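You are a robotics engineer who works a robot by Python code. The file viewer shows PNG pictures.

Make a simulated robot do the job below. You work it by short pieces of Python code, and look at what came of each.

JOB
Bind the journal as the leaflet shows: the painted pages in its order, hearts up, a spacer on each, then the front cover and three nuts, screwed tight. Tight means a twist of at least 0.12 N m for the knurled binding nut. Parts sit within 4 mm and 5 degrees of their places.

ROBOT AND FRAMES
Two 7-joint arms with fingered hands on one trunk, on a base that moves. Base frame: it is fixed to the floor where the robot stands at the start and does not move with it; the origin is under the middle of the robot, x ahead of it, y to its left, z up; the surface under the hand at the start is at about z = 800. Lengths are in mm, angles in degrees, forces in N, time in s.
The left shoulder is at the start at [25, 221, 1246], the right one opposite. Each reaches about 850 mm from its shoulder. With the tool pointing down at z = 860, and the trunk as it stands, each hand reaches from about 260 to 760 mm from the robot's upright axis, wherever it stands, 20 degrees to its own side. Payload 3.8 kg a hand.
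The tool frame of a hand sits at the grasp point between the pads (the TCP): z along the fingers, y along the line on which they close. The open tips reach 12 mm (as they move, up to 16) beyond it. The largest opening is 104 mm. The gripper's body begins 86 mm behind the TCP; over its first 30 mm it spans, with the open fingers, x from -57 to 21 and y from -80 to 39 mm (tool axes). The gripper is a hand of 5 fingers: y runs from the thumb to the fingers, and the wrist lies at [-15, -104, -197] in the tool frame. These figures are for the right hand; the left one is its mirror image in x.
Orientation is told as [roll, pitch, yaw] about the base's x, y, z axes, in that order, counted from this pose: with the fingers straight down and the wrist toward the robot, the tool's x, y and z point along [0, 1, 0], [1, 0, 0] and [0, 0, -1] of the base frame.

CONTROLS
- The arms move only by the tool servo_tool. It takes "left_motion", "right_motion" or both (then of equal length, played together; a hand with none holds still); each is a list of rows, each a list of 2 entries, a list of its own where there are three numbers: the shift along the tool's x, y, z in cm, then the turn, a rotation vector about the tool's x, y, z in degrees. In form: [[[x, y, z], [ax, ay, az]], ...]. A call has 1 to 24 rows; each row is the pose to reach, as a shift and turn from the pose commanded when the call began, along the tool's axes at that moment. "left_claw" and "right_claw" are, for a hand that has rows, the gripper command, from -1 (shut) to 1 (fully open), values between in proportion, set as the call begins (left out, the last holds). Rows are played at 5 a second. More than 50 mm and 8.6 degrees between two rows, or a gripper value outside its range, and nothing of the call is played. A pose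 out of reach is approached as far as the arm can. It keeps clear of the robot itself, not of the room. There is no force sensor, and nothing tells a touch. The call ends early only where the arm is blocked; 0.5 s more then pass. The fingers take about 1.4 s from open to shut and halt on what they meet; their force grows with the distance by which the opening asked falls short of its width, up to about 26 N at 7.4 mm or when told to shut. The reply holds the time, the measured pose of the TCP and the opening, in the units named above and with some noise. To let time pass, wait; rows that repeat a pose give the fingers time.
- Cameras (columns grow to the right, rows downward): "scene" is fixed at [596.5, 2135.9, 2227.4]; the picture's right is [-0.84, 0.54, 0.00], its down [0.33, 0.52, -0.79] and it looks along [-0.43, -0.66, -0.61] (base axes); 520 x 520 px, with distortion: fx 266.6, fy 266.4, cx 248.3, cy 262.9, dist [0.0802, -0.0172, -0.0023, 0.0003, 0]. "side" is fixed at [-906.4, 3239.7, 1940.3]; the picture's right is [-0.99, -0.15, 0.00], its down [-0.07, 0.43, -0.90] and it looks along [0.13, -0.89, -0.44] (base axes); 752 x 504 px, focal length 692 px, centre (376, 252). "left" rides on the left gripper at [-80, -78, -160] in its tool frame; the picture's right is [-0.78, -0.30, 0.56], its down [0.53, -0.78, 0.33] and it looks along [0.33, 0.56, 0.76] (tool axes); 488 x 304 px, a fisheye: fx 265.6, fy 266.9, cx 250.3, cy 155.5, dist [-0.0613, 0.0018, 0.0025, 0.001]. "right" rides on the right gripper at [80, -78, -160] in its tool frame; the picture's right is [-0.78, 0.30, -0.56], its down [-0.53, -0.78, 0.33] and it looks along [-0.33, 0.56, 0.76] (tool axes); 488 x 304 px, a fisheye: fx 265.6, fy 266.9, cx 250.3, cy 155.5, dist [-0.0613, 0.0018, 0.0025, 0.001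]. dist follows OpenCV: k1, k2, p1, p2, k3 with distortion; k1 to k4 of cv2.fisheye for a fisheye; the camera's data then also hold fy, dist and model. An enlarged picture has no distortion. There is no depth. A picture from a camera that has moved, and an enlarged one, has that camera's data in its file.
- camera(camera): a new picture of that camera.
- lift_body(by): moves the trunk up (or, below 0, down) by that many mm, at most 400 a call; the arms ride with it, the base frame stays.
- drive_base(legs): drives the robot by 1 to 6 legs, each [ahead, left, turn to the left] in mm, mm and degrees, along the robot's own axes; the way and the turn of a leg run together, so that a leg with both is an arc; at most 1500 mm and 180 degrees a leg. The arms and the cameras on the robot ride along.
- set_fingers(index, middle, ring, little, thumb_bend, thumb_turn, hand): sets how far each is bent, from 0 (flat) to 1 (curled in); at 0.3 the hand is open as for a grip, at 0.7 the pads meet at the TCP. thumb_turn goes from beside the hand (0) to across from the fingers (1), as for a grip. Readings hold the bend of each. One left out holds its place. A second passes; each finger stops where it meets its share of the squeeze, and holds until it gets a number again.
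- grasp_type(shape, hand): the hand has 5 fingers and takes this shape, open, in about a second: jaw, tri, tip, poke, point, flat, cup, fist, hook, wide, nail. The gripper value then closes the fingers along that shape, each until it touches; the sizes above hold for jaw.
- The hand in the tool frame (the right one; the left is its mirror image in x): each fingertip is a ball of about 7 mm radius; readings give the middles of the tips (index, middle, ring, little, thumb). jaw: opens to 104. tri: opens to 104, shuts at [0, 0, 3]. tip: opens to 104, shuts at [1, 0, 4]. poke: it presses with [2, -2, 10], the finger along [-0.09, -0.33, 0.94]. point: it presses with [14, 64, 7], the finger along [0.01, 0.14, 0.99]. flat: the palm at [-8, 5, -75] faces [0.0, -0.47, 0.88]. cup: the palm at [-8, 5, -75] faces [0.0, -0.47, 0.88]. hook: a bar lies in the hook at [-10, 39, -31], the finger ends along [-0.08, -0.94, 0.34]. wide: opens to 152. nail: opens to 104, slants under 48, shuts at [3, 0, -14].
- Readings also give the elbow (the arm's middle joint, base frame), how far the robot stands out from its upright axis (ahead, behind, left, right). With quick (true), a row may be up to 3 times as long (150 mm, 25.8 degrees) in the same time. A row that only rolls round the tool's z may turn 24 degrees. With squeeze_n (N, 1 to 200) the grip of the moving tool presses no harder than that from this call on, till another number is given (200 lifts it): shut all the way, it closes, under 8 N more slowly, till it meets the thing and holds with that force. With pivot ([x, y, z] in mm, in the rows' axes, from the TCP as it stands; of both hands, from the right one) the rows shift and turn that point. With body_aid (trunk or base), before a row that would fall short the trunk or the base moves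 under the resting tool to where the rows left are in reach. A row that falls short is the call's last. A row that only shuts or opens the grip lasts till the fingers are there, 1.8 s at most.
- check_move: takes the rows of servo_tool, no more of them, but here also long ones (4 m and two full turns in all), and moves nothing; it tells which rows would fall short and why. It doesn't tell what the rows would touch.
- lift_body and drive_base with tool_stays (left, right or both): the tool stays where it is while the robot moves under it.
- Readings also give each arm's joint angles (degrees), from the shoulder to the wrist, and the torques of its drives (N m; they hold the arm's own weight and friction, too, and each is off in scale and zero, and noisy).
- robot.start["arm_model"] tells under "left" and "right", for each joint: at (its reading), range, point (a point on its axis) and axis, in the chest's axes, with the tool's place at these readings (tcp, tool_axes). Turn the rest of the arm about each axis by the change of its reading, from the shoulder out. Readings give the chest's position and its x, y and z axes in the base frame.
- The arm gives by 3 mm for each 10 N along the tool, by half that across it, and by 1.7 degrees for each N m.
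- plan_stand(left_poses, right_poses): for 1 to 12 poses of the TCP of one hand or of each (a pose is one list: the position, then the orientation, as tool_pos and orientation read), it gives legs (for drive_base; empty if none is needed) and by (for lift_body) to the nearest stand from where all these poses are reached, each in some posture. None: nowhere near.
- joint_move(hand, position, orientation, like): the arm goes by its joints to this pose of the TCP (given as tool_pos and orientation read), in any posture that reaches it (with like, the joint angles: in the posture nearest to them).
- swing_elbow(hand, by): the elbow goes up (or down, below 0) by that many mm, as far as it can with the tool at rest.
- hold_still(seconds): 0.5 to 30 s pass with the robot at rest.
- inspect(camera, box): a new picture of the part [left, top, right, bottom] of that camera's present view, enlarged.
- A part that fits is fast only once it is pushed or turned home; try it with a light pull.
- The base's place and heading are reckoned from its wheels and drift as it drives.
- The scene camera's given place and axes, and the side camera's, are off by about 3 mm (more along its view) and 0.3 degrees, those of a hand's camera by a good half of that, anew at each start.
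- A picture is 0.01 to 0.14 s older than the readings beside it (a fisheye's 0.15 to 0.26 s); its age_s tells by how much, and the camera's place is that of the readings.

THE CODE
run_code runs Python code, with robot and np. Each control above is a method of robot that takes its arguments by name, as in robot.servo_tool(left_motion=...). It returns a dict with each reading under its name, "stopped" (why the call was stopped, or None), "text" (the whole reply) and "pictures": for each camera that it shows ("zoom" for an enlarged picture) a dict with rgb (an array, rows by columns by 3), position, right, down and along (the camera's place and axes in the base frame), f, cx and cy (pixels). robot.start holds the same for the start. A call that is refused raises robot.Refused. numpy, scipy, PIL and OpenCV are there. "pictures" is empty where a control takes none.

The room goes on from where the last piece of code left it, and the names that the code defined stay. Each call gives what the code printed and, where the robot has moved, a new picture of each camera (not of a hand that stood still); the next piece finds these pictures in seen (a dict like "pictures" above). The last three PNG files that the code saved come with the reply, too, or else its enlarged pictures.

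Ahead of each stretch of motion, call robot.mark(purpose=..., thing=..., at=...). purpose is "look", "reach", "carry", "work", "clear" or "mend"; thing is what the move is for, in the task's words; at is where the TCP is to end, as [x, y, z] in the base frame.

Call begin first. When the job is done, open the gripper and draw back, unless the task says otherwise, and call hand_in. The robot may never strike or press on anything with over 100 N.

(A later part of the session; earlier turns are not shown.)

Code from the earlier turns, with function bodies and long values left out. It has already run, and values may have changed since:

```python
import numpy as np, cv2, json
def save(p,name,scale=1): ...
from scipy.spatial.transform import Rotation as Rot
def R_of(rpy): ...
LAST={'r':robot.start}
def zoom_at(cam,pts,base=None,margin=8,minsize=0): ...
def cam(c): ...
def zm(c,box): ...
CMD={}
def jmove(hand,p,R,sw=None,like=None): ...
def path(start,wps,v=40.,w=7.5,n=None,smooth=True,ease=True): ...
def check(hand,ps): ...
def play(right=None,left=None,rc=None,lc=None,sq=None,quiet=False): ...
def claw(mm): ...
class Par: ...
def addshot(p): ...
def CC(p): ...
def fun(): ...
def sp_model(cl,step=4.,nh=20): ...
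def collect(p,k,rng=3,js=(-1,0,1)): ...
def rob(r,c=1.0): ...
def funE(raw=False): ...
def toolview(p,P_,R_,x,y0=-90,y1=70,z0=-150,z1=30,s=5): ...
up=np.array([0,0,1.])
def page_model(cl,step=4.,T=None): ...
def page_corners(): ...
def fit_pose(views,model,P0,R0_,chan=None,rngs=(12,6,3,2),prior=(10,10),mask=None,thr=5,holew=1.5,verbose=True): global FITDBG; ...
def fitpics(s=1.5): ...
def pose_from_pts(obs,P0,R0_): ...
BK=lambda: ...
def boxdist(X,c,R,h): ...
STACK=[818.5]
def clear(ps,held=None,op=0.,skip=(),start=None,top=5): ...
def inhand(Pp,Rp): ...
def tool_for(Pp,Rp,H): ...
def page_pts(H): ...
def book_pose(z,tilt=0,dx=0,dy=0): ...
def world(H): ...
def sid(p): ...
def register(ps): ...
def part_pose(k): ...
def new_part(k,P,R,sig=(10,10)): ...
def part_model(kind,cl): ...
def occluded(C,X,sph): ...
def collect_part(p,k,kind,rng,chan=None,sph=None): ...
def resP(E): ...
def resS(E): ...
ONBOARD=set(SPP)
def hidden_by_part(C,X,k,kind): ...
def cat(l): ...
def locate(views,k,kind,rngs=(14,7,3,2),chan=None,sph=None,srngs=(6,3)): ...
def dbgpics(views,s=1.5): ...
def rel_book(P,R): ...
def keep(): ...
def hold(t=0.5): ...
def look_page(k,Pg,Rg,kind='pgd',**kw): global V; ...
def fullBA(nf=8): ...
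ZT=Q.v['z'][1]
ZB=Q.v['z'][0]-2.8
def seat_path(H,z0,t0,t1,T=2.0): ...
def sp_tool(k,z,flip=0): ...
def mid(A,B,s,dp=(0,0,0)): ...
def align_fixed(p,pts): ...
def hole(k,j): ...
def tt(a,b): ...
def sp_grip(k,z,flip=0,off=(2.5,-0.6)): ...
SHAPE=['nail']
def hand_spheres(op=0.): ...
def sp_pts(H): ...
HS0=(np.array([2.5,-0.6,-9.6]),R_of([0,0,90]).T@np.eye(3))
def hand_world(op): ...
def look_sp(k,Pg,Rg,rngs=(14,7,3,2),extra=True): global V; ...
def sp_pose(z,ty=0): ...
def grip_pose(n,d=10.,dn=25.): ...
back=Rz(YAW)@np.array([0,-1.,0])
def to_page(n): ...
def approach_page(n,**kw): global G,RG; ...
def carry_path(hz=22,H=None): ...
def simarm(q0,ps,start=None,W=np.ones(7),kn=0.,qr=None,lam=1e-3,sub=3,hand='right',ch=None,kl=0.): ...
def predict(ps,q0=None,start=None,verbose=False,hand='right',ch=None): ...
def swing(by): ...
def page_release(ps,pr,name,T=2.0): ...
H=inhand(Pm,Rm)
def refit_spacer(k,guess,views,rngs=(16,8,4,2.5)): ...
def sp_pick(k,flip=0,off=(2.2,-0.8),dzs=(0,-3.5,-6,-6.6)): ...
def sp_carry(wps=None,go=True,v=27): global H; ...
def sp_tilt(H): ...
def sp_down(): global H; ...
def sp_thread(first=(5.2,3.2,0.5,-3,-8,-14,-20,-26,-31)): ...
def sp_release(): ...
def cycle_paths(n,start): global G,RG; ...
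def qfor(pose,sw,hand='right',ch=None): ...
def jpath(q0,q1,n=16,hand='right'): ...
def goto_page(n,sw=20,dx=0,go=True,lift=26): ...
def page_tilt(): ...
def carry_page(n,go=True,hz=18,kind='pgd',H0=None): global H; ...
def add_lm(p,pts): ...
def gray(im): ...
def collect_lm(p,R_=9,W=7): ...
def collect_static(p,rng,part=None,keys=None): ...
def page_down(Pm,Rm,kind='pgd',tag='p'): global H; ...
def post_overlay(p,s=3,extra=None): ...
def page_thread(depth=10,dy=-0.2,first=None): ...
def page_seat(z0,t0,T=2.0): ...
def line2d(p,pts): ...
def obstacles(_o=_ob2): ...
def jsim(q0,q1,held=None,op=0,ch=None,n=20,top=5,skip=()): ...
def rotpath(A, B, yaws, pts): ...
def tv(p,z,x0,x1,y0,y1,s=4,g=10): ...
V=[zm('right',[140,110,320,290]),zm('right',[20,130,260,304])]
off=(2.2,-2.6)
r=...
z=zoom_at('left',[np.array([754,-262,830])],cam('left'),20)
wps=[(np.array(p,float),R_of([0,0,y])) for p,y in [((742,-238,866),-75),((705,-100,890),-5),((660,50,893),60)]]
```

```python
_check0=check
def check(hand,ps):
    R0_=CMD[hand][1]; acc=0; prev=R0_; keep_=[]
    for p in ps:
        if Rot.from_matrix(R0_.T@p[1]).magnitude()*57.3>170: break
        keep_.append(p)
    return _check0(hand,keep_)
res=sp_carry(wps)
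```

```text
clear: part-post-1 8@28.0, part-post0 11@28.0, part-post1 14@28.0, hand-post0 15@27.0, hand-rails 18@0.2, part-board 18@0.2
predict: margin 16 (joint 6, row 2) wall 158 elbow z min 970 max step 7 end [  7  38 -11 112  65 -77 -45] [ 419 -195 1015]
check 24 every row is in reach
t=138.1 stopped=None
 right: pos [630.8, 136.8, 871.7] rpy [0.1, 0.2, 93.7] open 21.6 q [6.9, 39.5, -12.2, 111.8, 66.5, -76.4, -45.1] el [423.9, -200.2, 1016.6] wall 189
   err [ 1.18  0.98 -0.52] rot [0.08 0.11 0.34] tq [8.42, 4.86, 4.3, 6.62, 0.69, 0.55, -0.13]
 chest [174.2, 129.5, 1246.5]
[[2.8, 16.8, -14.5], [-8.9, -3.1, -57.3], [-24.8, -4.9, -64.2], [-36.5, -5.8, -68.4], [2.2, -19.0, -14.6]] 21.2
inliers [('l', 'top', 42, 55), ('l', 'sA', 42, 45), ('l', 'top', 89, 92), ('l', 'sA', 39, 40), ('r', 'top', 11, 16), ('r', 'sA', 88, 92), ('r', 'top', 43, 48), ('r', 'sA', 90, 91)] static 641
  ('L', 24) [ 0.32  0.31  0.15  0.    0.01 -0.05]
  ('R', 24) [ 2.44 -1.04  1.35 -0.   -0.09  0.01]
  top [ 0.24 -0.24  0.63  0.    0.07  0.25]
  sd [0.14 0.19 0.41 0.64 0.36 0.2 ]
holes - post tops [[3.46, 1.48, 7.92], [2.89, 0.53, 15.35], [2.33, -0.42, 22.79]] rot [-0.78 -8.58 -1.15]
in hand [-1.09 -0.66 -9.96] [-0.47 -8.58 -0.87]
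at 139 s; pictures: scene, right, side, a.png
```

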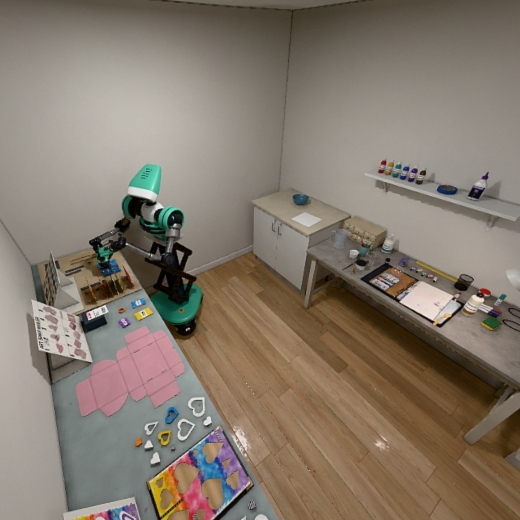

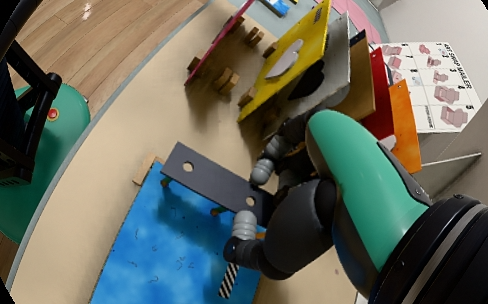

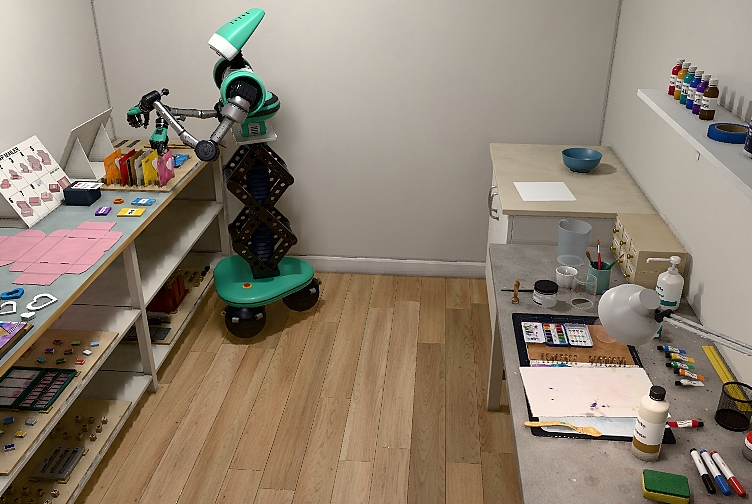

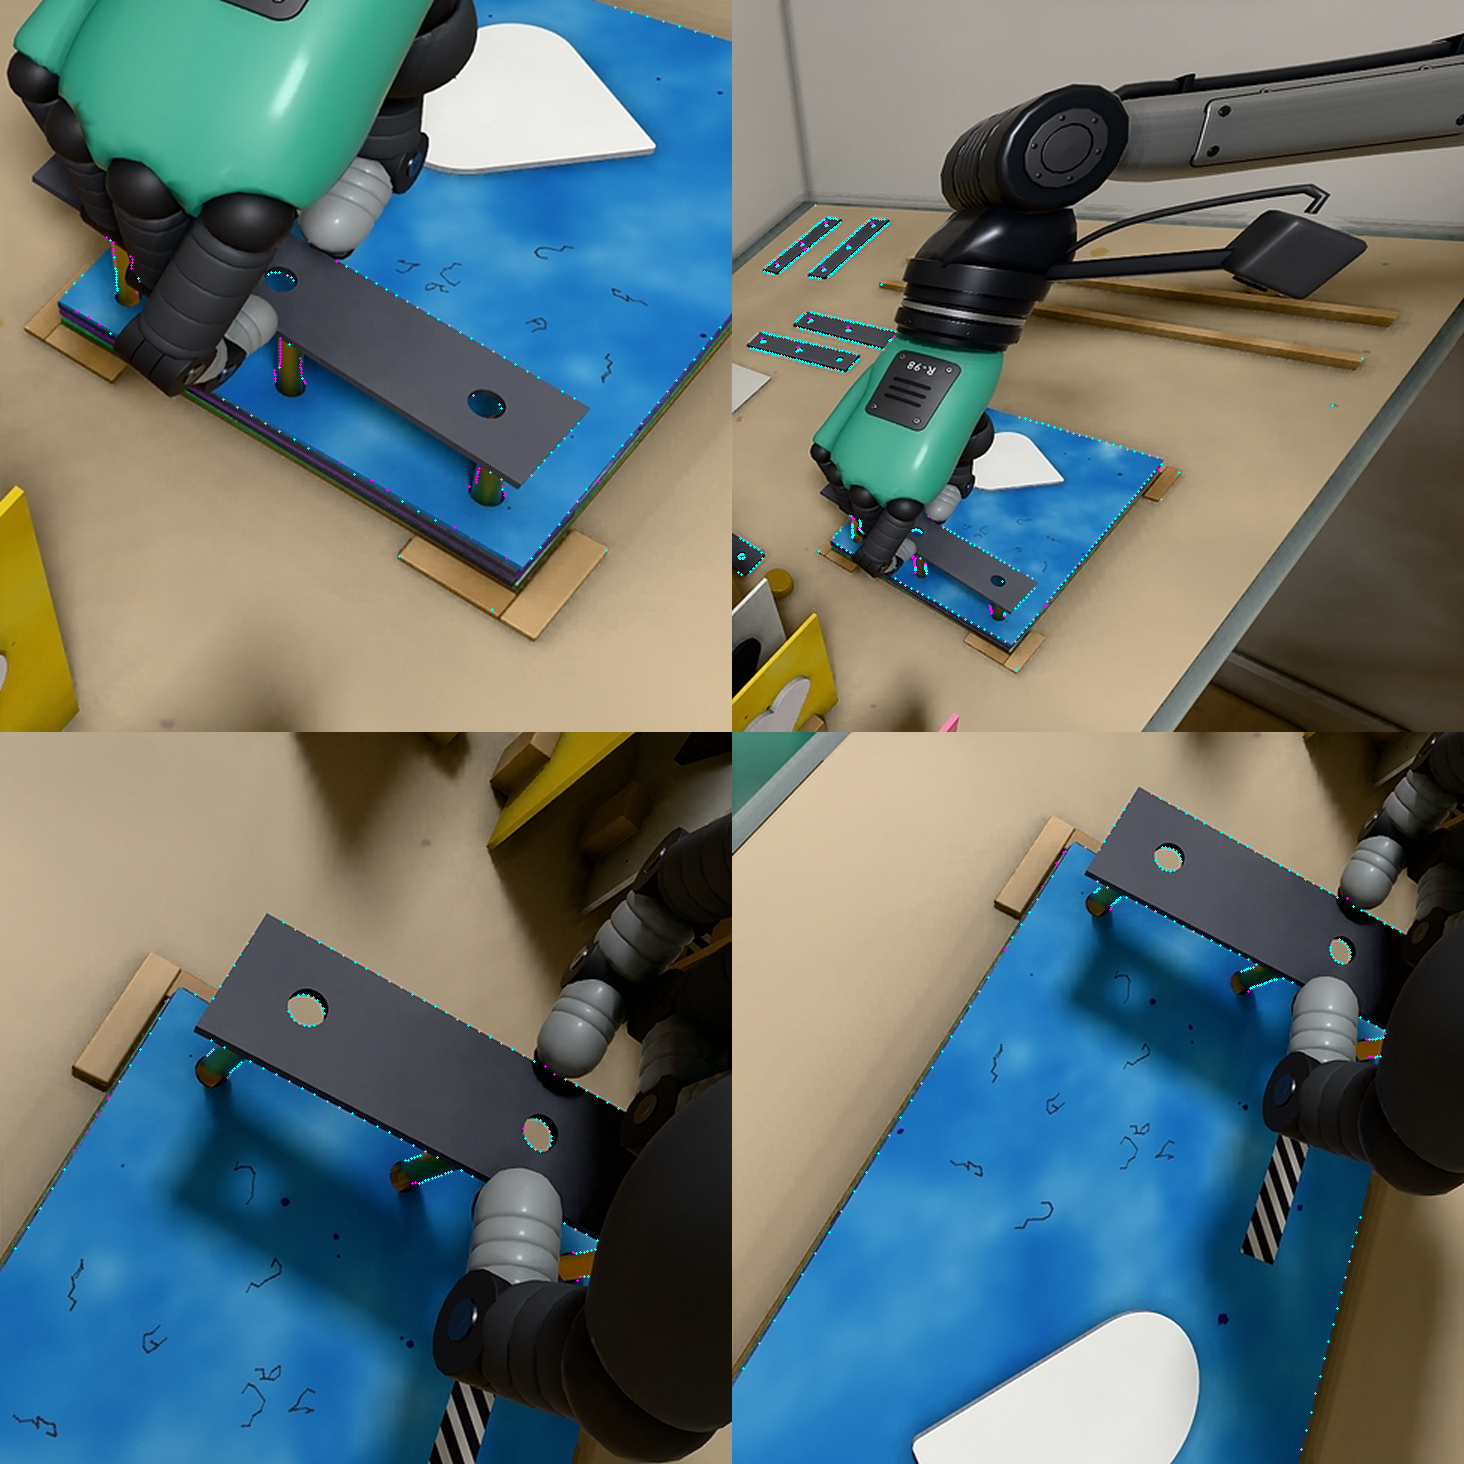

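```python
e=sp_down(); print(e)
```

```text
[[2.8, 16.8, -14.5], [-8.9, -3.1, -57.3], [-24.8, -4.9, -64.2], [-36.5, -5.8, -68.4], [2.2, -19.0, -14.6]]
inliers [('l', 'top', 42, 55), ('l', 'sB', 39, 46), ('l', 'top', 93, 96), ('l', 'sB', 44, 47), ('r', 'top', 15, 15), ('r', 'sB', 81, 85), ('r', 'top', 46, 46), ('r', 'sB', 85, 87)] static 527
  ('L', 25) [ 0.4  -0.02  0.11  0.    0.02  0.  ]
  ('R', 25) [ 1.46 -1.12  0.38 -0.01 -0.04 -0.03]
  top [ 0.42 -0.4   0.51 -0.01 -0.05  0.33]
  sd [0.19 0.47 0.72 0.72 0.31 0.17]
holes - post tops [[0.6, -1.44, 3.79], [0.54, -0.06, 5.67], [0.49, 1.32, 7.55]] rot [-0.   -2.16  1.59]
holes - post tops [[0.6, -1.44, 3.79], [0.54, -0.06, 5.67], [0.49, 1.32, 7.55]] rot [-0.   -2.16  1.59]
1.440908902208549
at 140 s; pictures: scene, right, side, a.png
```

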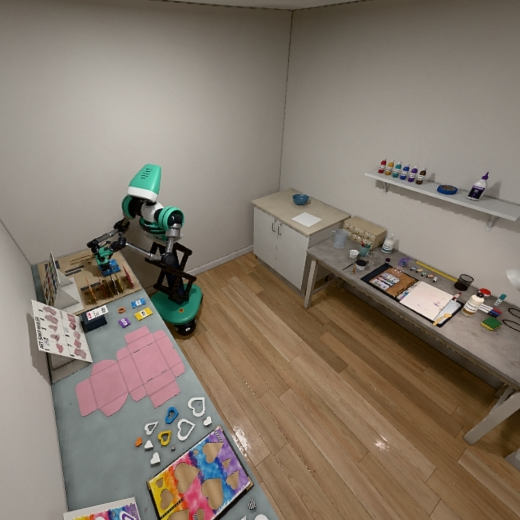

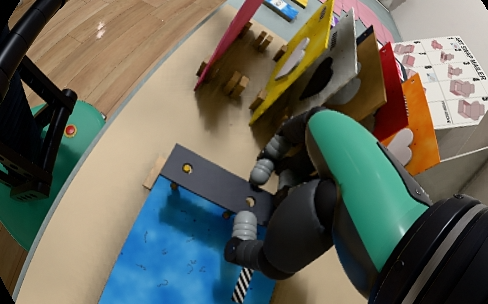

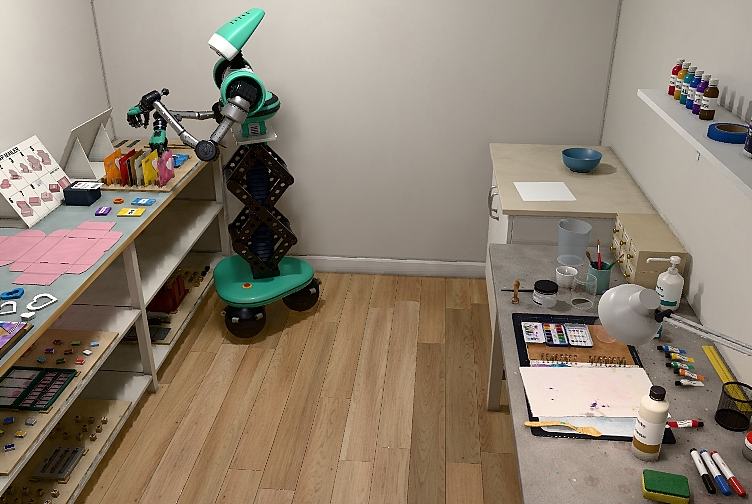

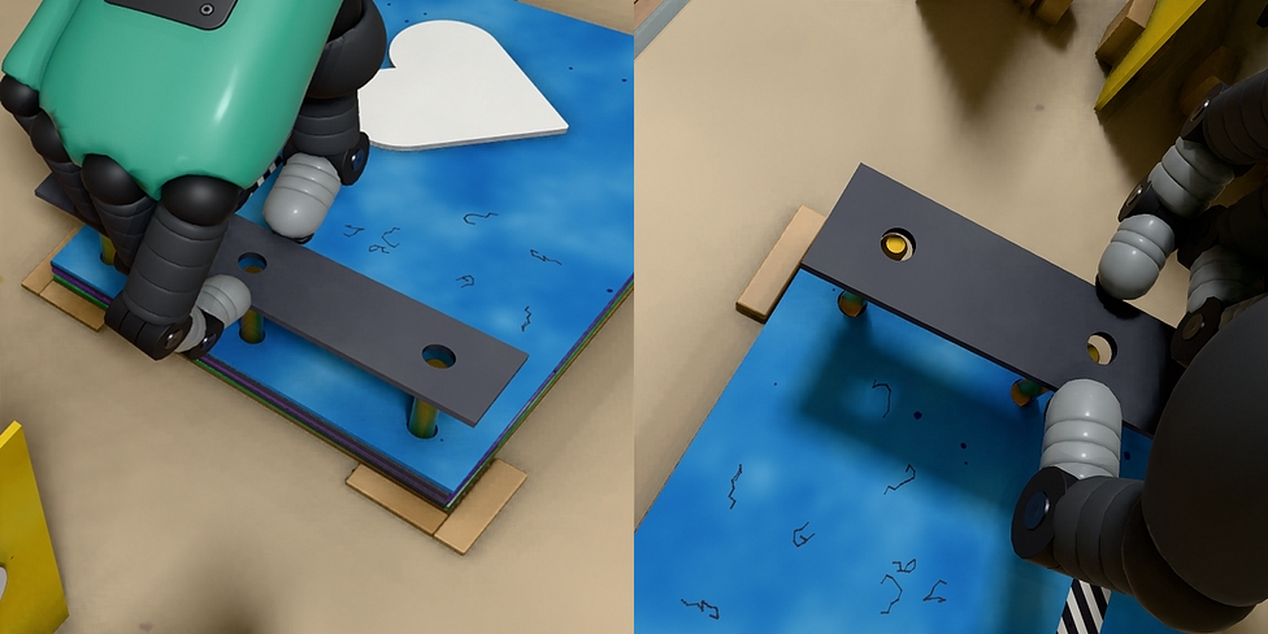

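```python
im=dbgpics(V); save(im,'a.png')
V2=[zm('right',[165,145,215,195]),zm('right',[225,180,275,230])]
save(np.hstack([v['rgb'] for v in V2]),'b.png',1.3)
P,R=look_sp('sB',*world(H),rngs=(3,2)); print(inhand(P,R)[0], Rot.from_matrix(HS0[1].T@inhand(P,R)[1]).as_rotvec(degrees=True)); print(H[0],Rot.from_matrix(HS0[1].T@H[1]).as_rotvec(degrees=True))
```

```text
inliers [('l', 'top', 42, 55), ('l', 'sB', 39, 44), ('l', 'top', 93, 96), ('l', 'sB', 45, 46), ('r', 'top', 15, 15), ('r', 'sB', 77, 81), ('r', 'top', 46, 46), ('r', 'sB', 82, 83)] static 516
  ('L', 26) [ 0.03  0.1  -0.03 -0.01  0.01  0.  ]
  ('R', 26) [ 1.42 -1.12  0.36 -0.01 -0.04 -0.03]
  top [ 0.38 -0.4   0.48 -0.03 -0.05  0.33]
  sd [0.2  0.48 0.72 0.73 0.31 0.17]
holes - post tops [[0.55, -1.43, 3.77], [0.5, -0.04, 5.63], [0.44, 1.36, 7.49]] rot [-0.03 -2.14  1.61]
[-1.67 -0.71 -9.3 ] [-0.59 -8.71  0.74]
[-1.71 -0.74 -9.35] [-0.56 -8.74  0.72]
at 140 s; pictures: a.png, b.png
```

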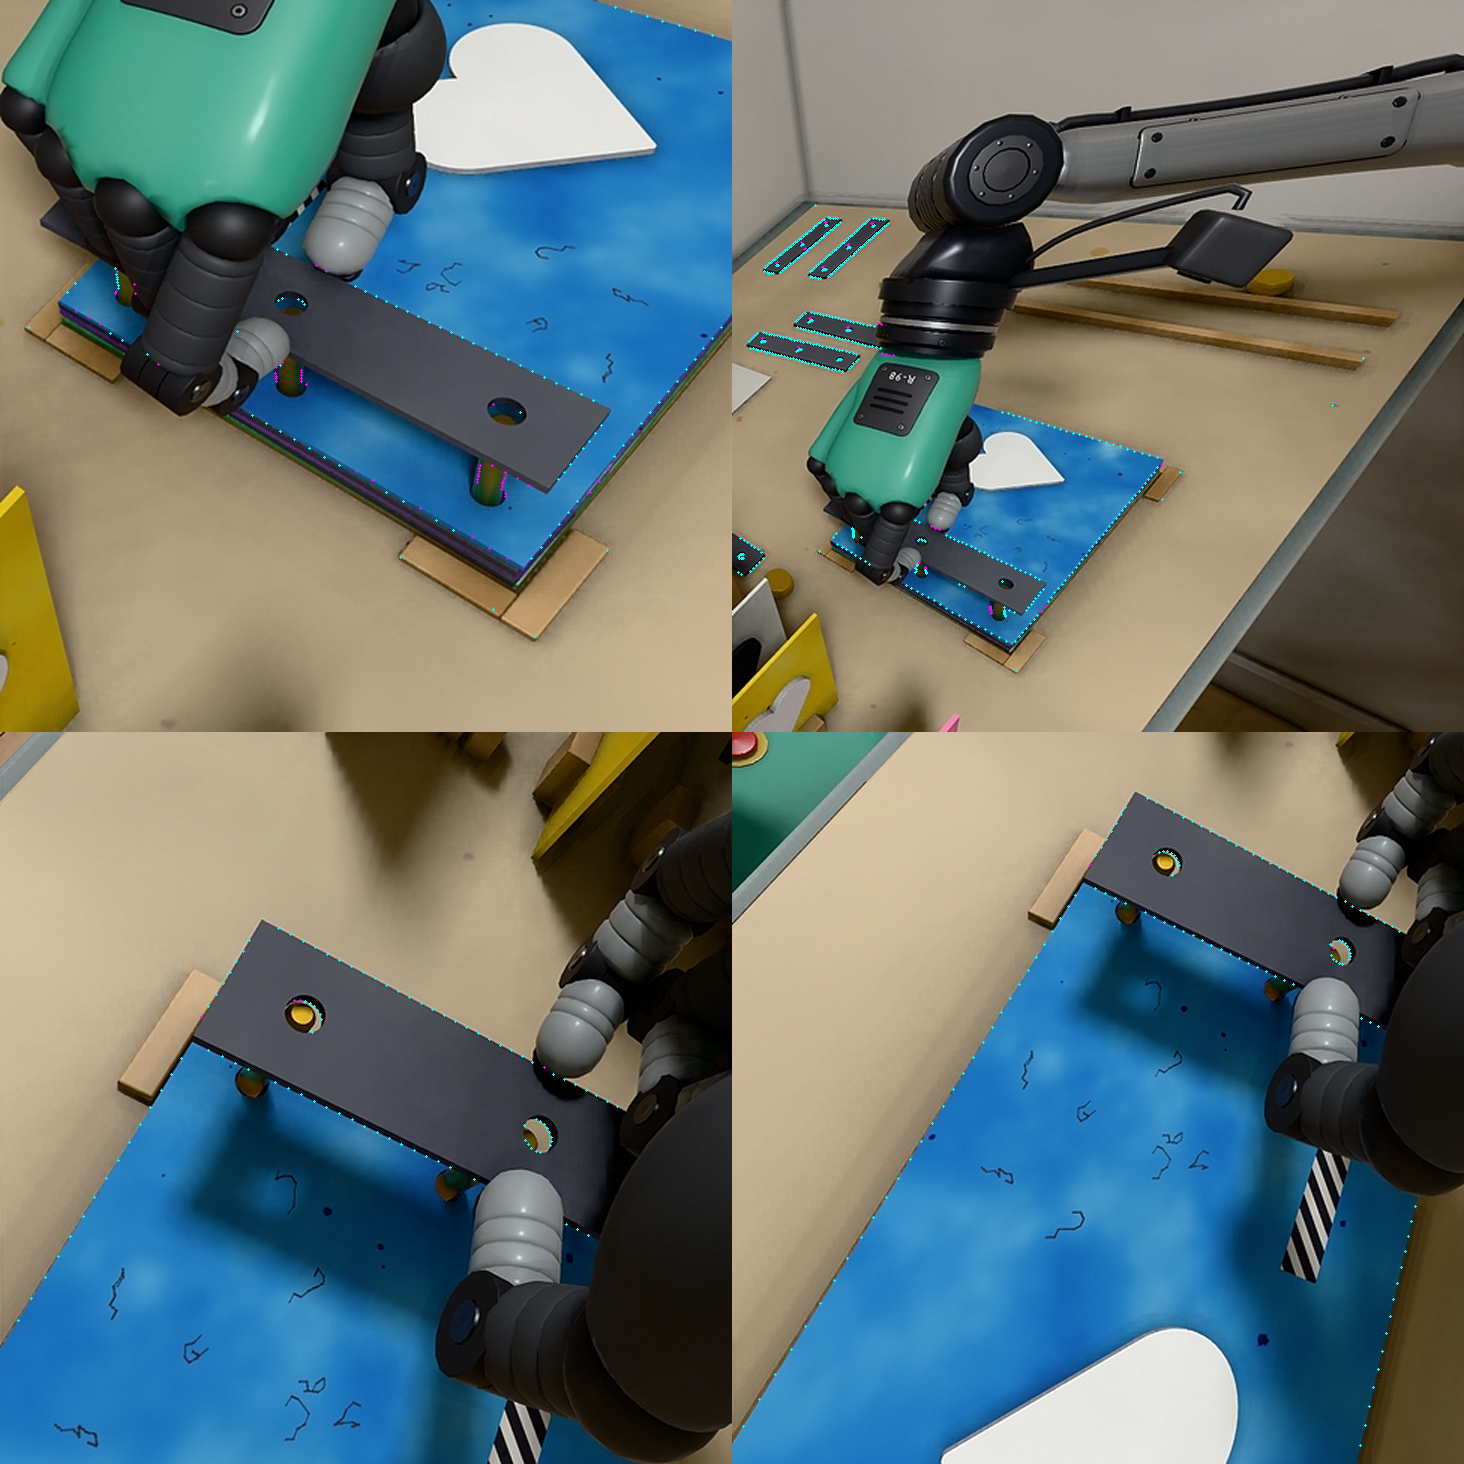

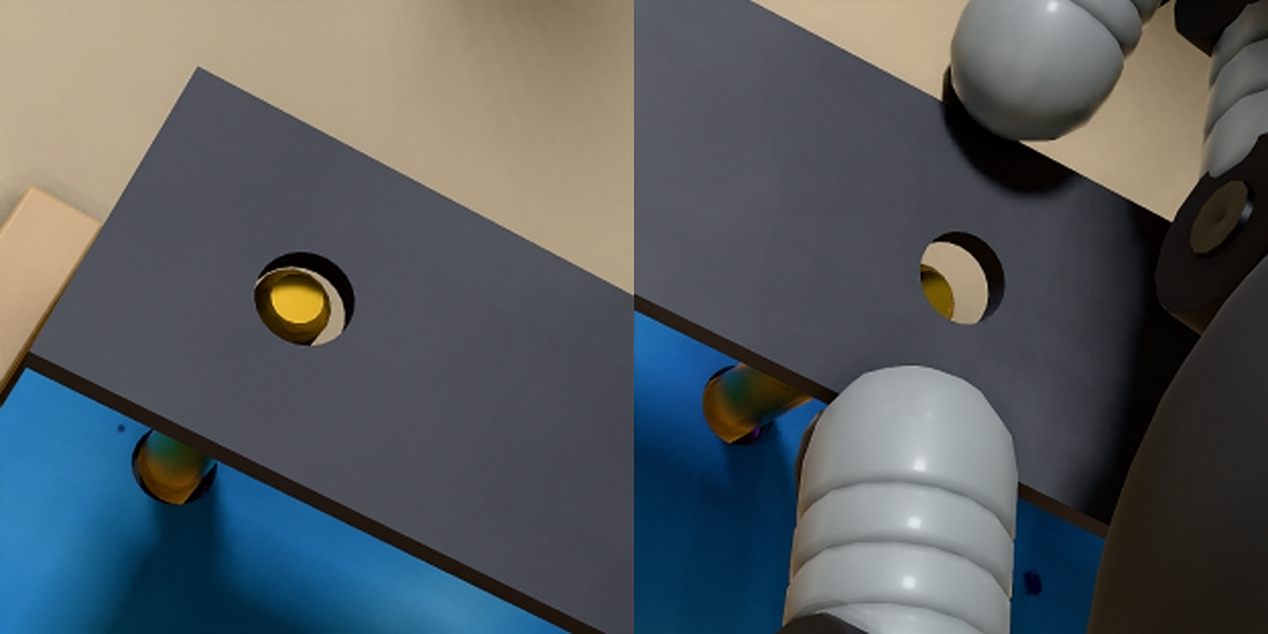

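```python
def sp_thread(first=(5.2,3.2,0.5,-3,-8,-14,-20,-26,-31),maxd=35.5):
    t0=sp_tilt(H); t=float(np.clip(t0,-2,2)); zend=max(STACK[0]+2.8+3.2-ZT,-maxd)
    t1=float(np.clip(t0,-4,4)) if zend<-25 else t
    zend=max(zend,STACK[0]+2.8+0.7+abs(np.sin(np.radians(t1)))*65-ZT)
    dz=[d for d in first if d>zend+1.5]+[zend]
    pr=[tool_for(*sp_pose(ZT+d,t+(t1-t)*np.clip((-d-8)/18,0,1)),H) for d in dz]
    r=play(right=pr); print(r['right_fingertips'],r['right_opening'],'zend',zend)
    save(np.hstack([zm('right',[125,110,300,260])['rgb'],zm('left',[355,150,440,235])['rgb']]),'b.png',1.5)
sp_thread(first=(5.6,3.6,1,-2.5,-7,-13,-19,-24),maxd=27.5)
```

```text
t=142.3 stopped=None
 right: pos [624.5, 134.4, 829.1] rpy [5.0, -0.6, 93.0] open 20.9 q [7.0, 37.2, -14.2, 104.0, 68.4, -74.8, -48.8] el [418.0, -190.2, 1011.6] wall 200
   err [-0.88 -0.86 -1.06] rot [0.03 0.26 0.06] tq [9.21, 4.52, 3.26, 6.56, 0.68, 0.3, -0.08]
 chest [174.1, 129.2, 1246.5]
[[2.8, 16.8, -14.5], [-8.9, -3.1, -57.3], [-24.8, -4.9, -64.2], [-36.5, -5.8, -68.4], [2.2, -19.0, -14.6]] 20.9 zend -27.5
at 142 s; pictures: scene, right, side, b.png
```

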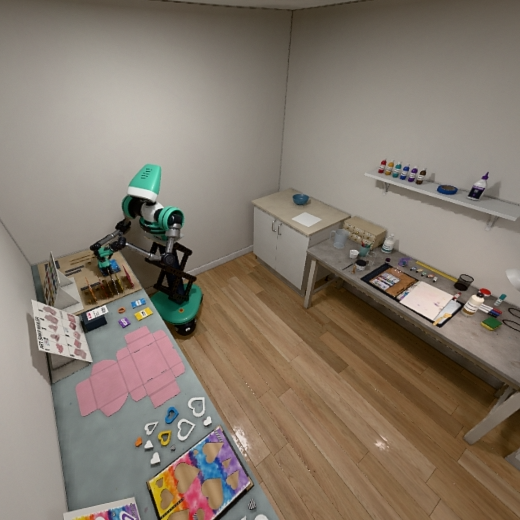

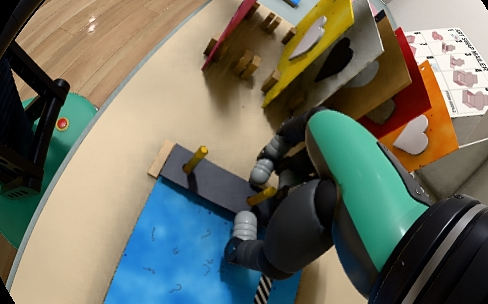

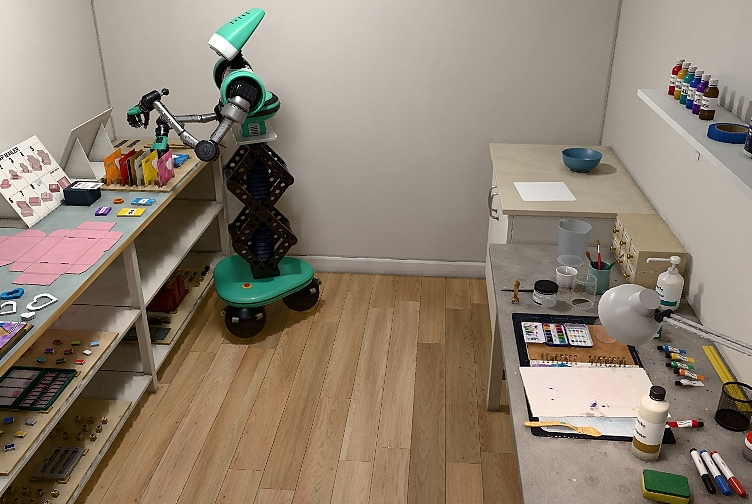

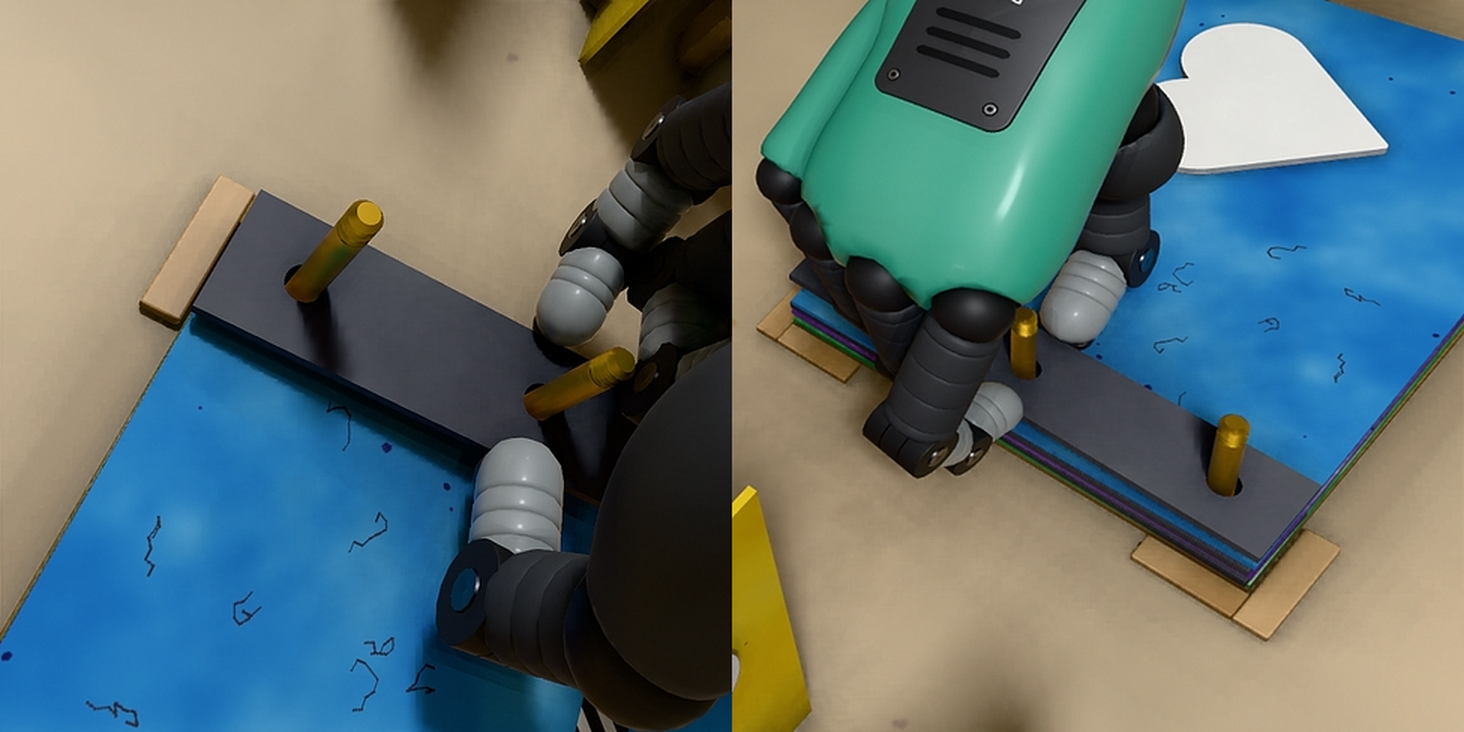

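```python
sp_release()
def goto_page(n,sw=20,dx=0,go=True,lift=26,dy=-18):
    G,RG=grip_pose(n); pre=(G+back*78+up*32+[dx,0,0],RG); A=CMD['right']
    w0=(np.array([A[0][0],A[0][1],ZT+5]),A[1]); w1=(np.array([A[0][0],A[0][1]+dy,ZT+lift]),A[1]); l=path(A,[w0,w1],v=19); print(len(l))
    clear(l,op=35,skip=('stack','spine'))
    o=predict(l); q1=qfor(pre,sw); jp=jpath(o['q'],q1); c1=clear(jp[1:],op=35,start=jp[0]); print('joint path z',[int(p[2]) for p,R in jp[::2]])
    a,b,c=cycle_paths(n,pre); o2=predict(a+b+c,q1,pre)
    if go and c1>10 and o2['m']>4 and o2['w']>99:
        robot.mark(purpose='reach',thing='front cover' if n=='cover' else n+' page',at=[*map(float,G)])
        play(right=l,quiet=True); jmove('right',*pre,like=q1)
        r=robot.grasp_type(shape='jaw',hand='right'); LAST['r']=r; SHAPE[0]='jaw'; return True
for sw in(5,12,20): goto_page('white',sw=sw,go=False)
save(zm('left',[355,150,440,235]),'a.png',1.5)
```

```text
5
clear: hand-post0 -1@0.2, hand-post1 5@0.2, hand-board 24@0.2, hand-post-1 40@0.2, hand-yellow 48@0.2
predict: margin 32 (joint 4, row 5) wall 181 elbow z min 1012 max step 2 end [  7  42  -8 112  73 -80 -43] [ 425 -208 1026]
clear: hand-white 13@8.0, hand-yellow 20@6.5, hand-cover 32@10.5, hand-post0 33@0.2, hand-post-1 42@4.2
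joint path z [892, 897, 905, 916, 927, 937, 945, 950, 951]
predict: margin 14 (joint 6, row 33) wall 153 elbow z min 959 max step 9 end [ -5  43  17  91  70 -98  83] [ 391 -238 1033]
5
clear: hand-post0 -1@0.2, hand-post1 5@0.2, hand-board 24@0.2, hand-post-1 40@0.2, hand-yellow 48@0.2
predict: margin 32 (joint 4, row 5) wall 181 elbow z min 1012 max step 2 end [  7  42  -8 112  73 -80 -43] [ 425 -208 1026]
clear: hand-white 15@8.2, hand-yellow 22@6.8, hand-cover 32@10.8, hand-post0 33@0.2, hand-post-1 39@4.8
joint path z [892, 895, 902, 911, 921, 931, 940, 947, 951]
predict: margin 16 (joint 4, row 17) wall 133 elbow z min 958 max step 9 end [ -7  49  13  91  76 -93  84] [ 396 -258 1055]
5
clear: hand-post0 -1@0.2, hand-post1 5@0.2, hand-board 24@0.2, hand-post-1 40@0.2, hand-yellow 48@0.2
predict: margin 32 (joint 4, row 5) wall 181 elbow z min 1012 max step 2 end [  7  42  -8 112  73 -80 -43] [ 425 -208 1026]
clear: hand-white 19@8.8, hand-yellow 26@7.0, hand-post0 33@0.2, hand-cover 33@10.8, hand-post-1 36@5.0
joint path z [892, 893, 899, 906, 916, 926, 935, 944, 951]
predict: margin 16 (joint 4, row 17) wall 113 elbow z min 958 max step 10 end [ -9  56   8  91  84 -86  86] [ 404 -277 1083]
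at 144 s; pictures: scene, right, side, a.png
```

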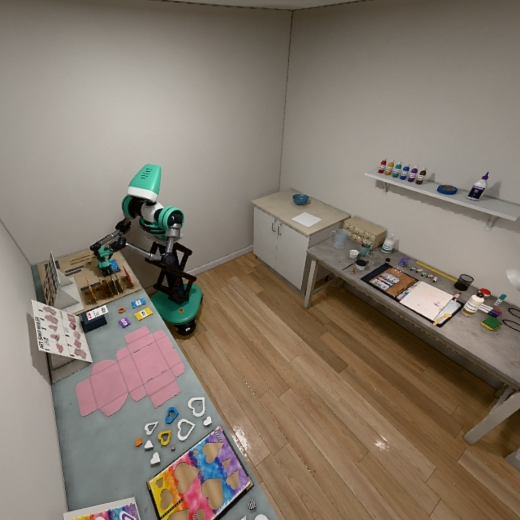

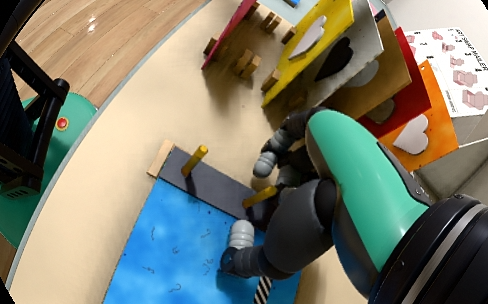

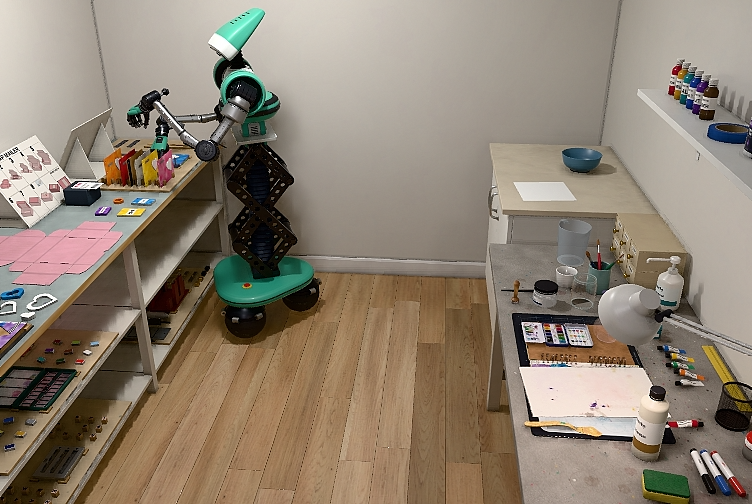

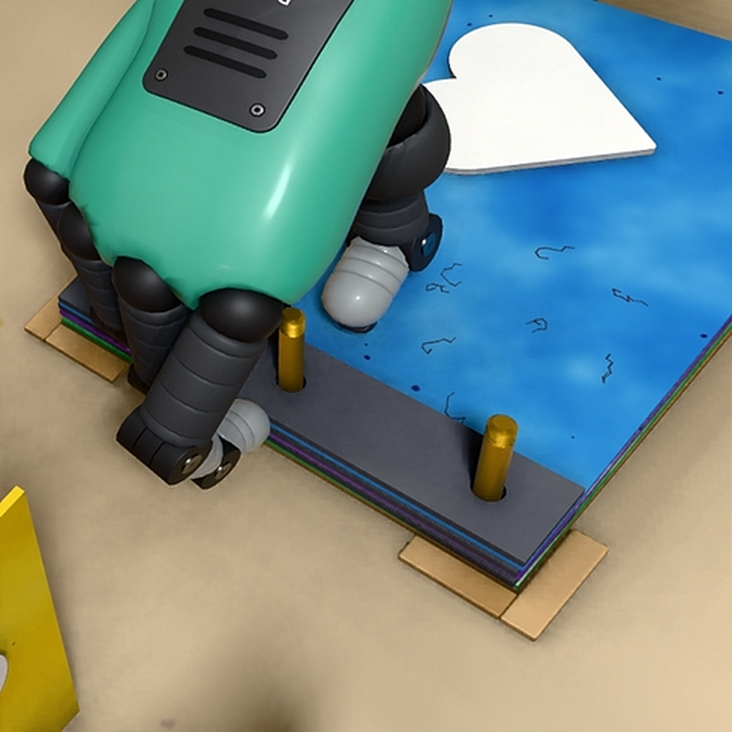

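```python
if goto_page('white',sw=11,dy=-20): approach_page('white')
```

```text
5
clear: hand-post0 -1@0.2, hand-post1 5@0.2, hand-board 24@0.2, hand-post-1 40@0.2, hand-yellow 48@0.2
predict: margin 32 (joint 4, row 5) wall 180 elbow z min 1012 max step 2 end [  6  42  -8 112  73 -80 -44] [ 424 -210 1027]
clear: hand-white 16@8.2, hand-yellow 23@7.0, hand-cover 33@10.5, hand-post0 33@0.2, hand-post-1 40@4.8
joint path z [892, 895, 902, 911, 922, 932, 940, 947, 951]
predict: margin 16 (joint 4, row 17) wall 136 elbow z min 958 max step 9 end [ -7  48  13  91  76 -94  84] [ 395 -255 1052]
t=146.7 stopped=None
 right: pos [650.1, 176.5, 951.0] rpy [70.3, -5.9, 3.8] open 35.6 q [-20.5, 9.0, 9.7, 121.4, 69.6, -38.3, 14.9] el [246.7, -138.0, 967.5] wall 262
   err [-0.74 -0.08 -0.7 ] rot [0.29 0.12 0.13] tq [4.18, 1.24, -0.04, 8.88, 0.62, 0.58, -0.12]
 chest [175.0, 129.8, 1247.4]
check 11 every row is in reach
t=150.4 stopped=None
 right: pos [645.8, 254.9, 920.2] rpy [70.2, -6.1, 3.7] open 10.1 q [-13.9, 14.0, -7.1, 113.3, 56.8, -23.3, 26.2] el [282.3, -139.2, 964.6] wall 258
   err [-0.    0.48  0.5 ] rot [ 0.2  -0.09  0.02] tq [5.55, 0.34, 0.62, 8.76, 0.31, 0.67, -0.08]
 chest [174.5, 129.6, 1247.8]
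[[6.1, 12.2, 3.8], [-11.2, 10.8, 3.8], [-26.5, 12.6, 0.6], [-42.3, 14.4, -12.9], [-0.2, -12.9, 2.5]]
at 150 s; pictures: scene, right, side, a.png
```

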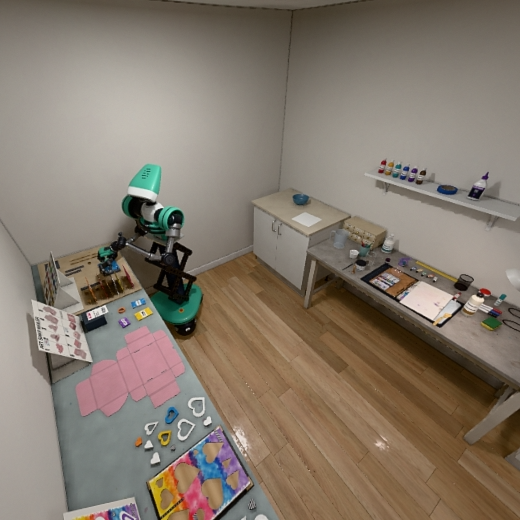

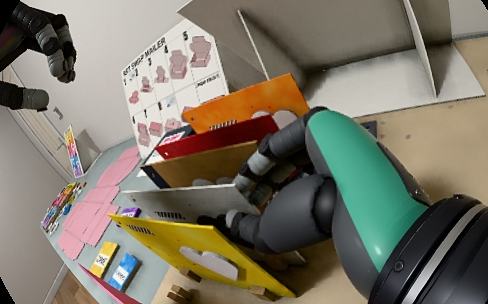

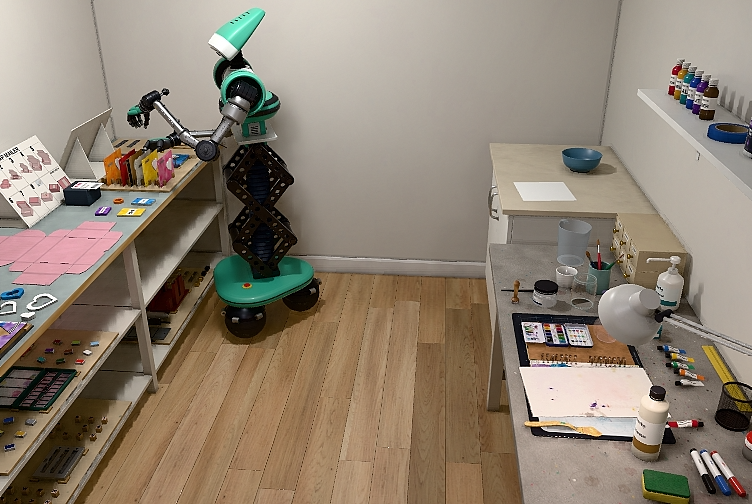

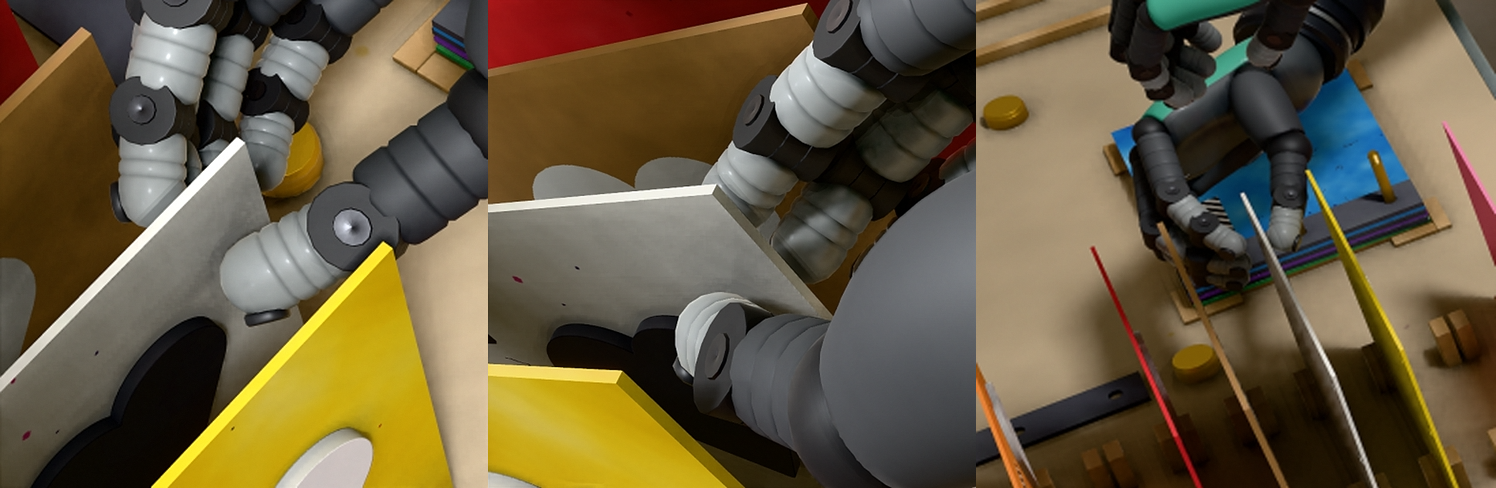

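```python
res=carry_page('white')
if res: Pm,Rm=res
```

```text
clear: part-post-1 17@18.0, part-post0 17@18.0, part-post1 17@18.0, part-yellow 27@0.2, hand-stack 30@18.0, hand-board 32@18.0, part-blocks 33@0.2
predict: margin 16 (joint 4, row 6) wall 94 elbow z min 964 max step 10 end [ -8  59   2  83 111 -79  71] [ 412 -281 1094]
check 22 every row is in reach
[[6.1, 6.9, 4.0], [-11.3, 5.4, 2.6], [-26.5, 3.5, 1.7], [-41.9, 5.1, -12.7], [0.1, -5.3, 2.6]]
t=156.2 stopped=None
 right: pos [677.1, -18.5, 888.4] rpy [61.1, 80.8, -6.4] open 0.0 q [-8.0, 59.8, 1.0, 83.1, 111.3, -79.0, 70.9] el [412.0, -282.0, 1097.0] wall 108
   err [ 0.19  0.57 -0.1 ] rot [0.03 0.09 0.39] tq [6.39, 11.92, 5.72, 4.41, 0.96, -0.15, -0.05]
 chest [174.9, 129.6, 1247.8]
[[5.8, 8.4, 4.7], [-11.3, 4.4, 2.9], [-27.8, 2.1, -0.5], [-42.8, 4.0, -11.8], [-0.6, -3.8, 2.9]]
inliers part [('l', 123, 131), ('l', 186, 187), ('r', 37, 49), ('r', 146, 164)] static [('l', 'W', 42), ('l', 'P', 10), ('l', 'S4', 57), ('l', 'S5', 88), ('l', 'S7', 86), ('l', 'S8', 59), ('l', 'W', 120), ('r', 'S1', 76), ('r', 'P', 18), ('r', 'S1', 22)]
  ('L', 27) [-0.87 -0.44 -0.16  0.02 -0.05  0.05]
  ('R', 27) [0.28 1.07 1.07 0.07 0.05 0.01]
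holes - post tops [[-0.62, -1.93, 14.92], [-0.64, -1.67, 13.41], [-0.67, -1.41, 11.91]] rot [-3.63  1.72  0.35]
at 157 s; pictures: scene, right, side, a.png
```

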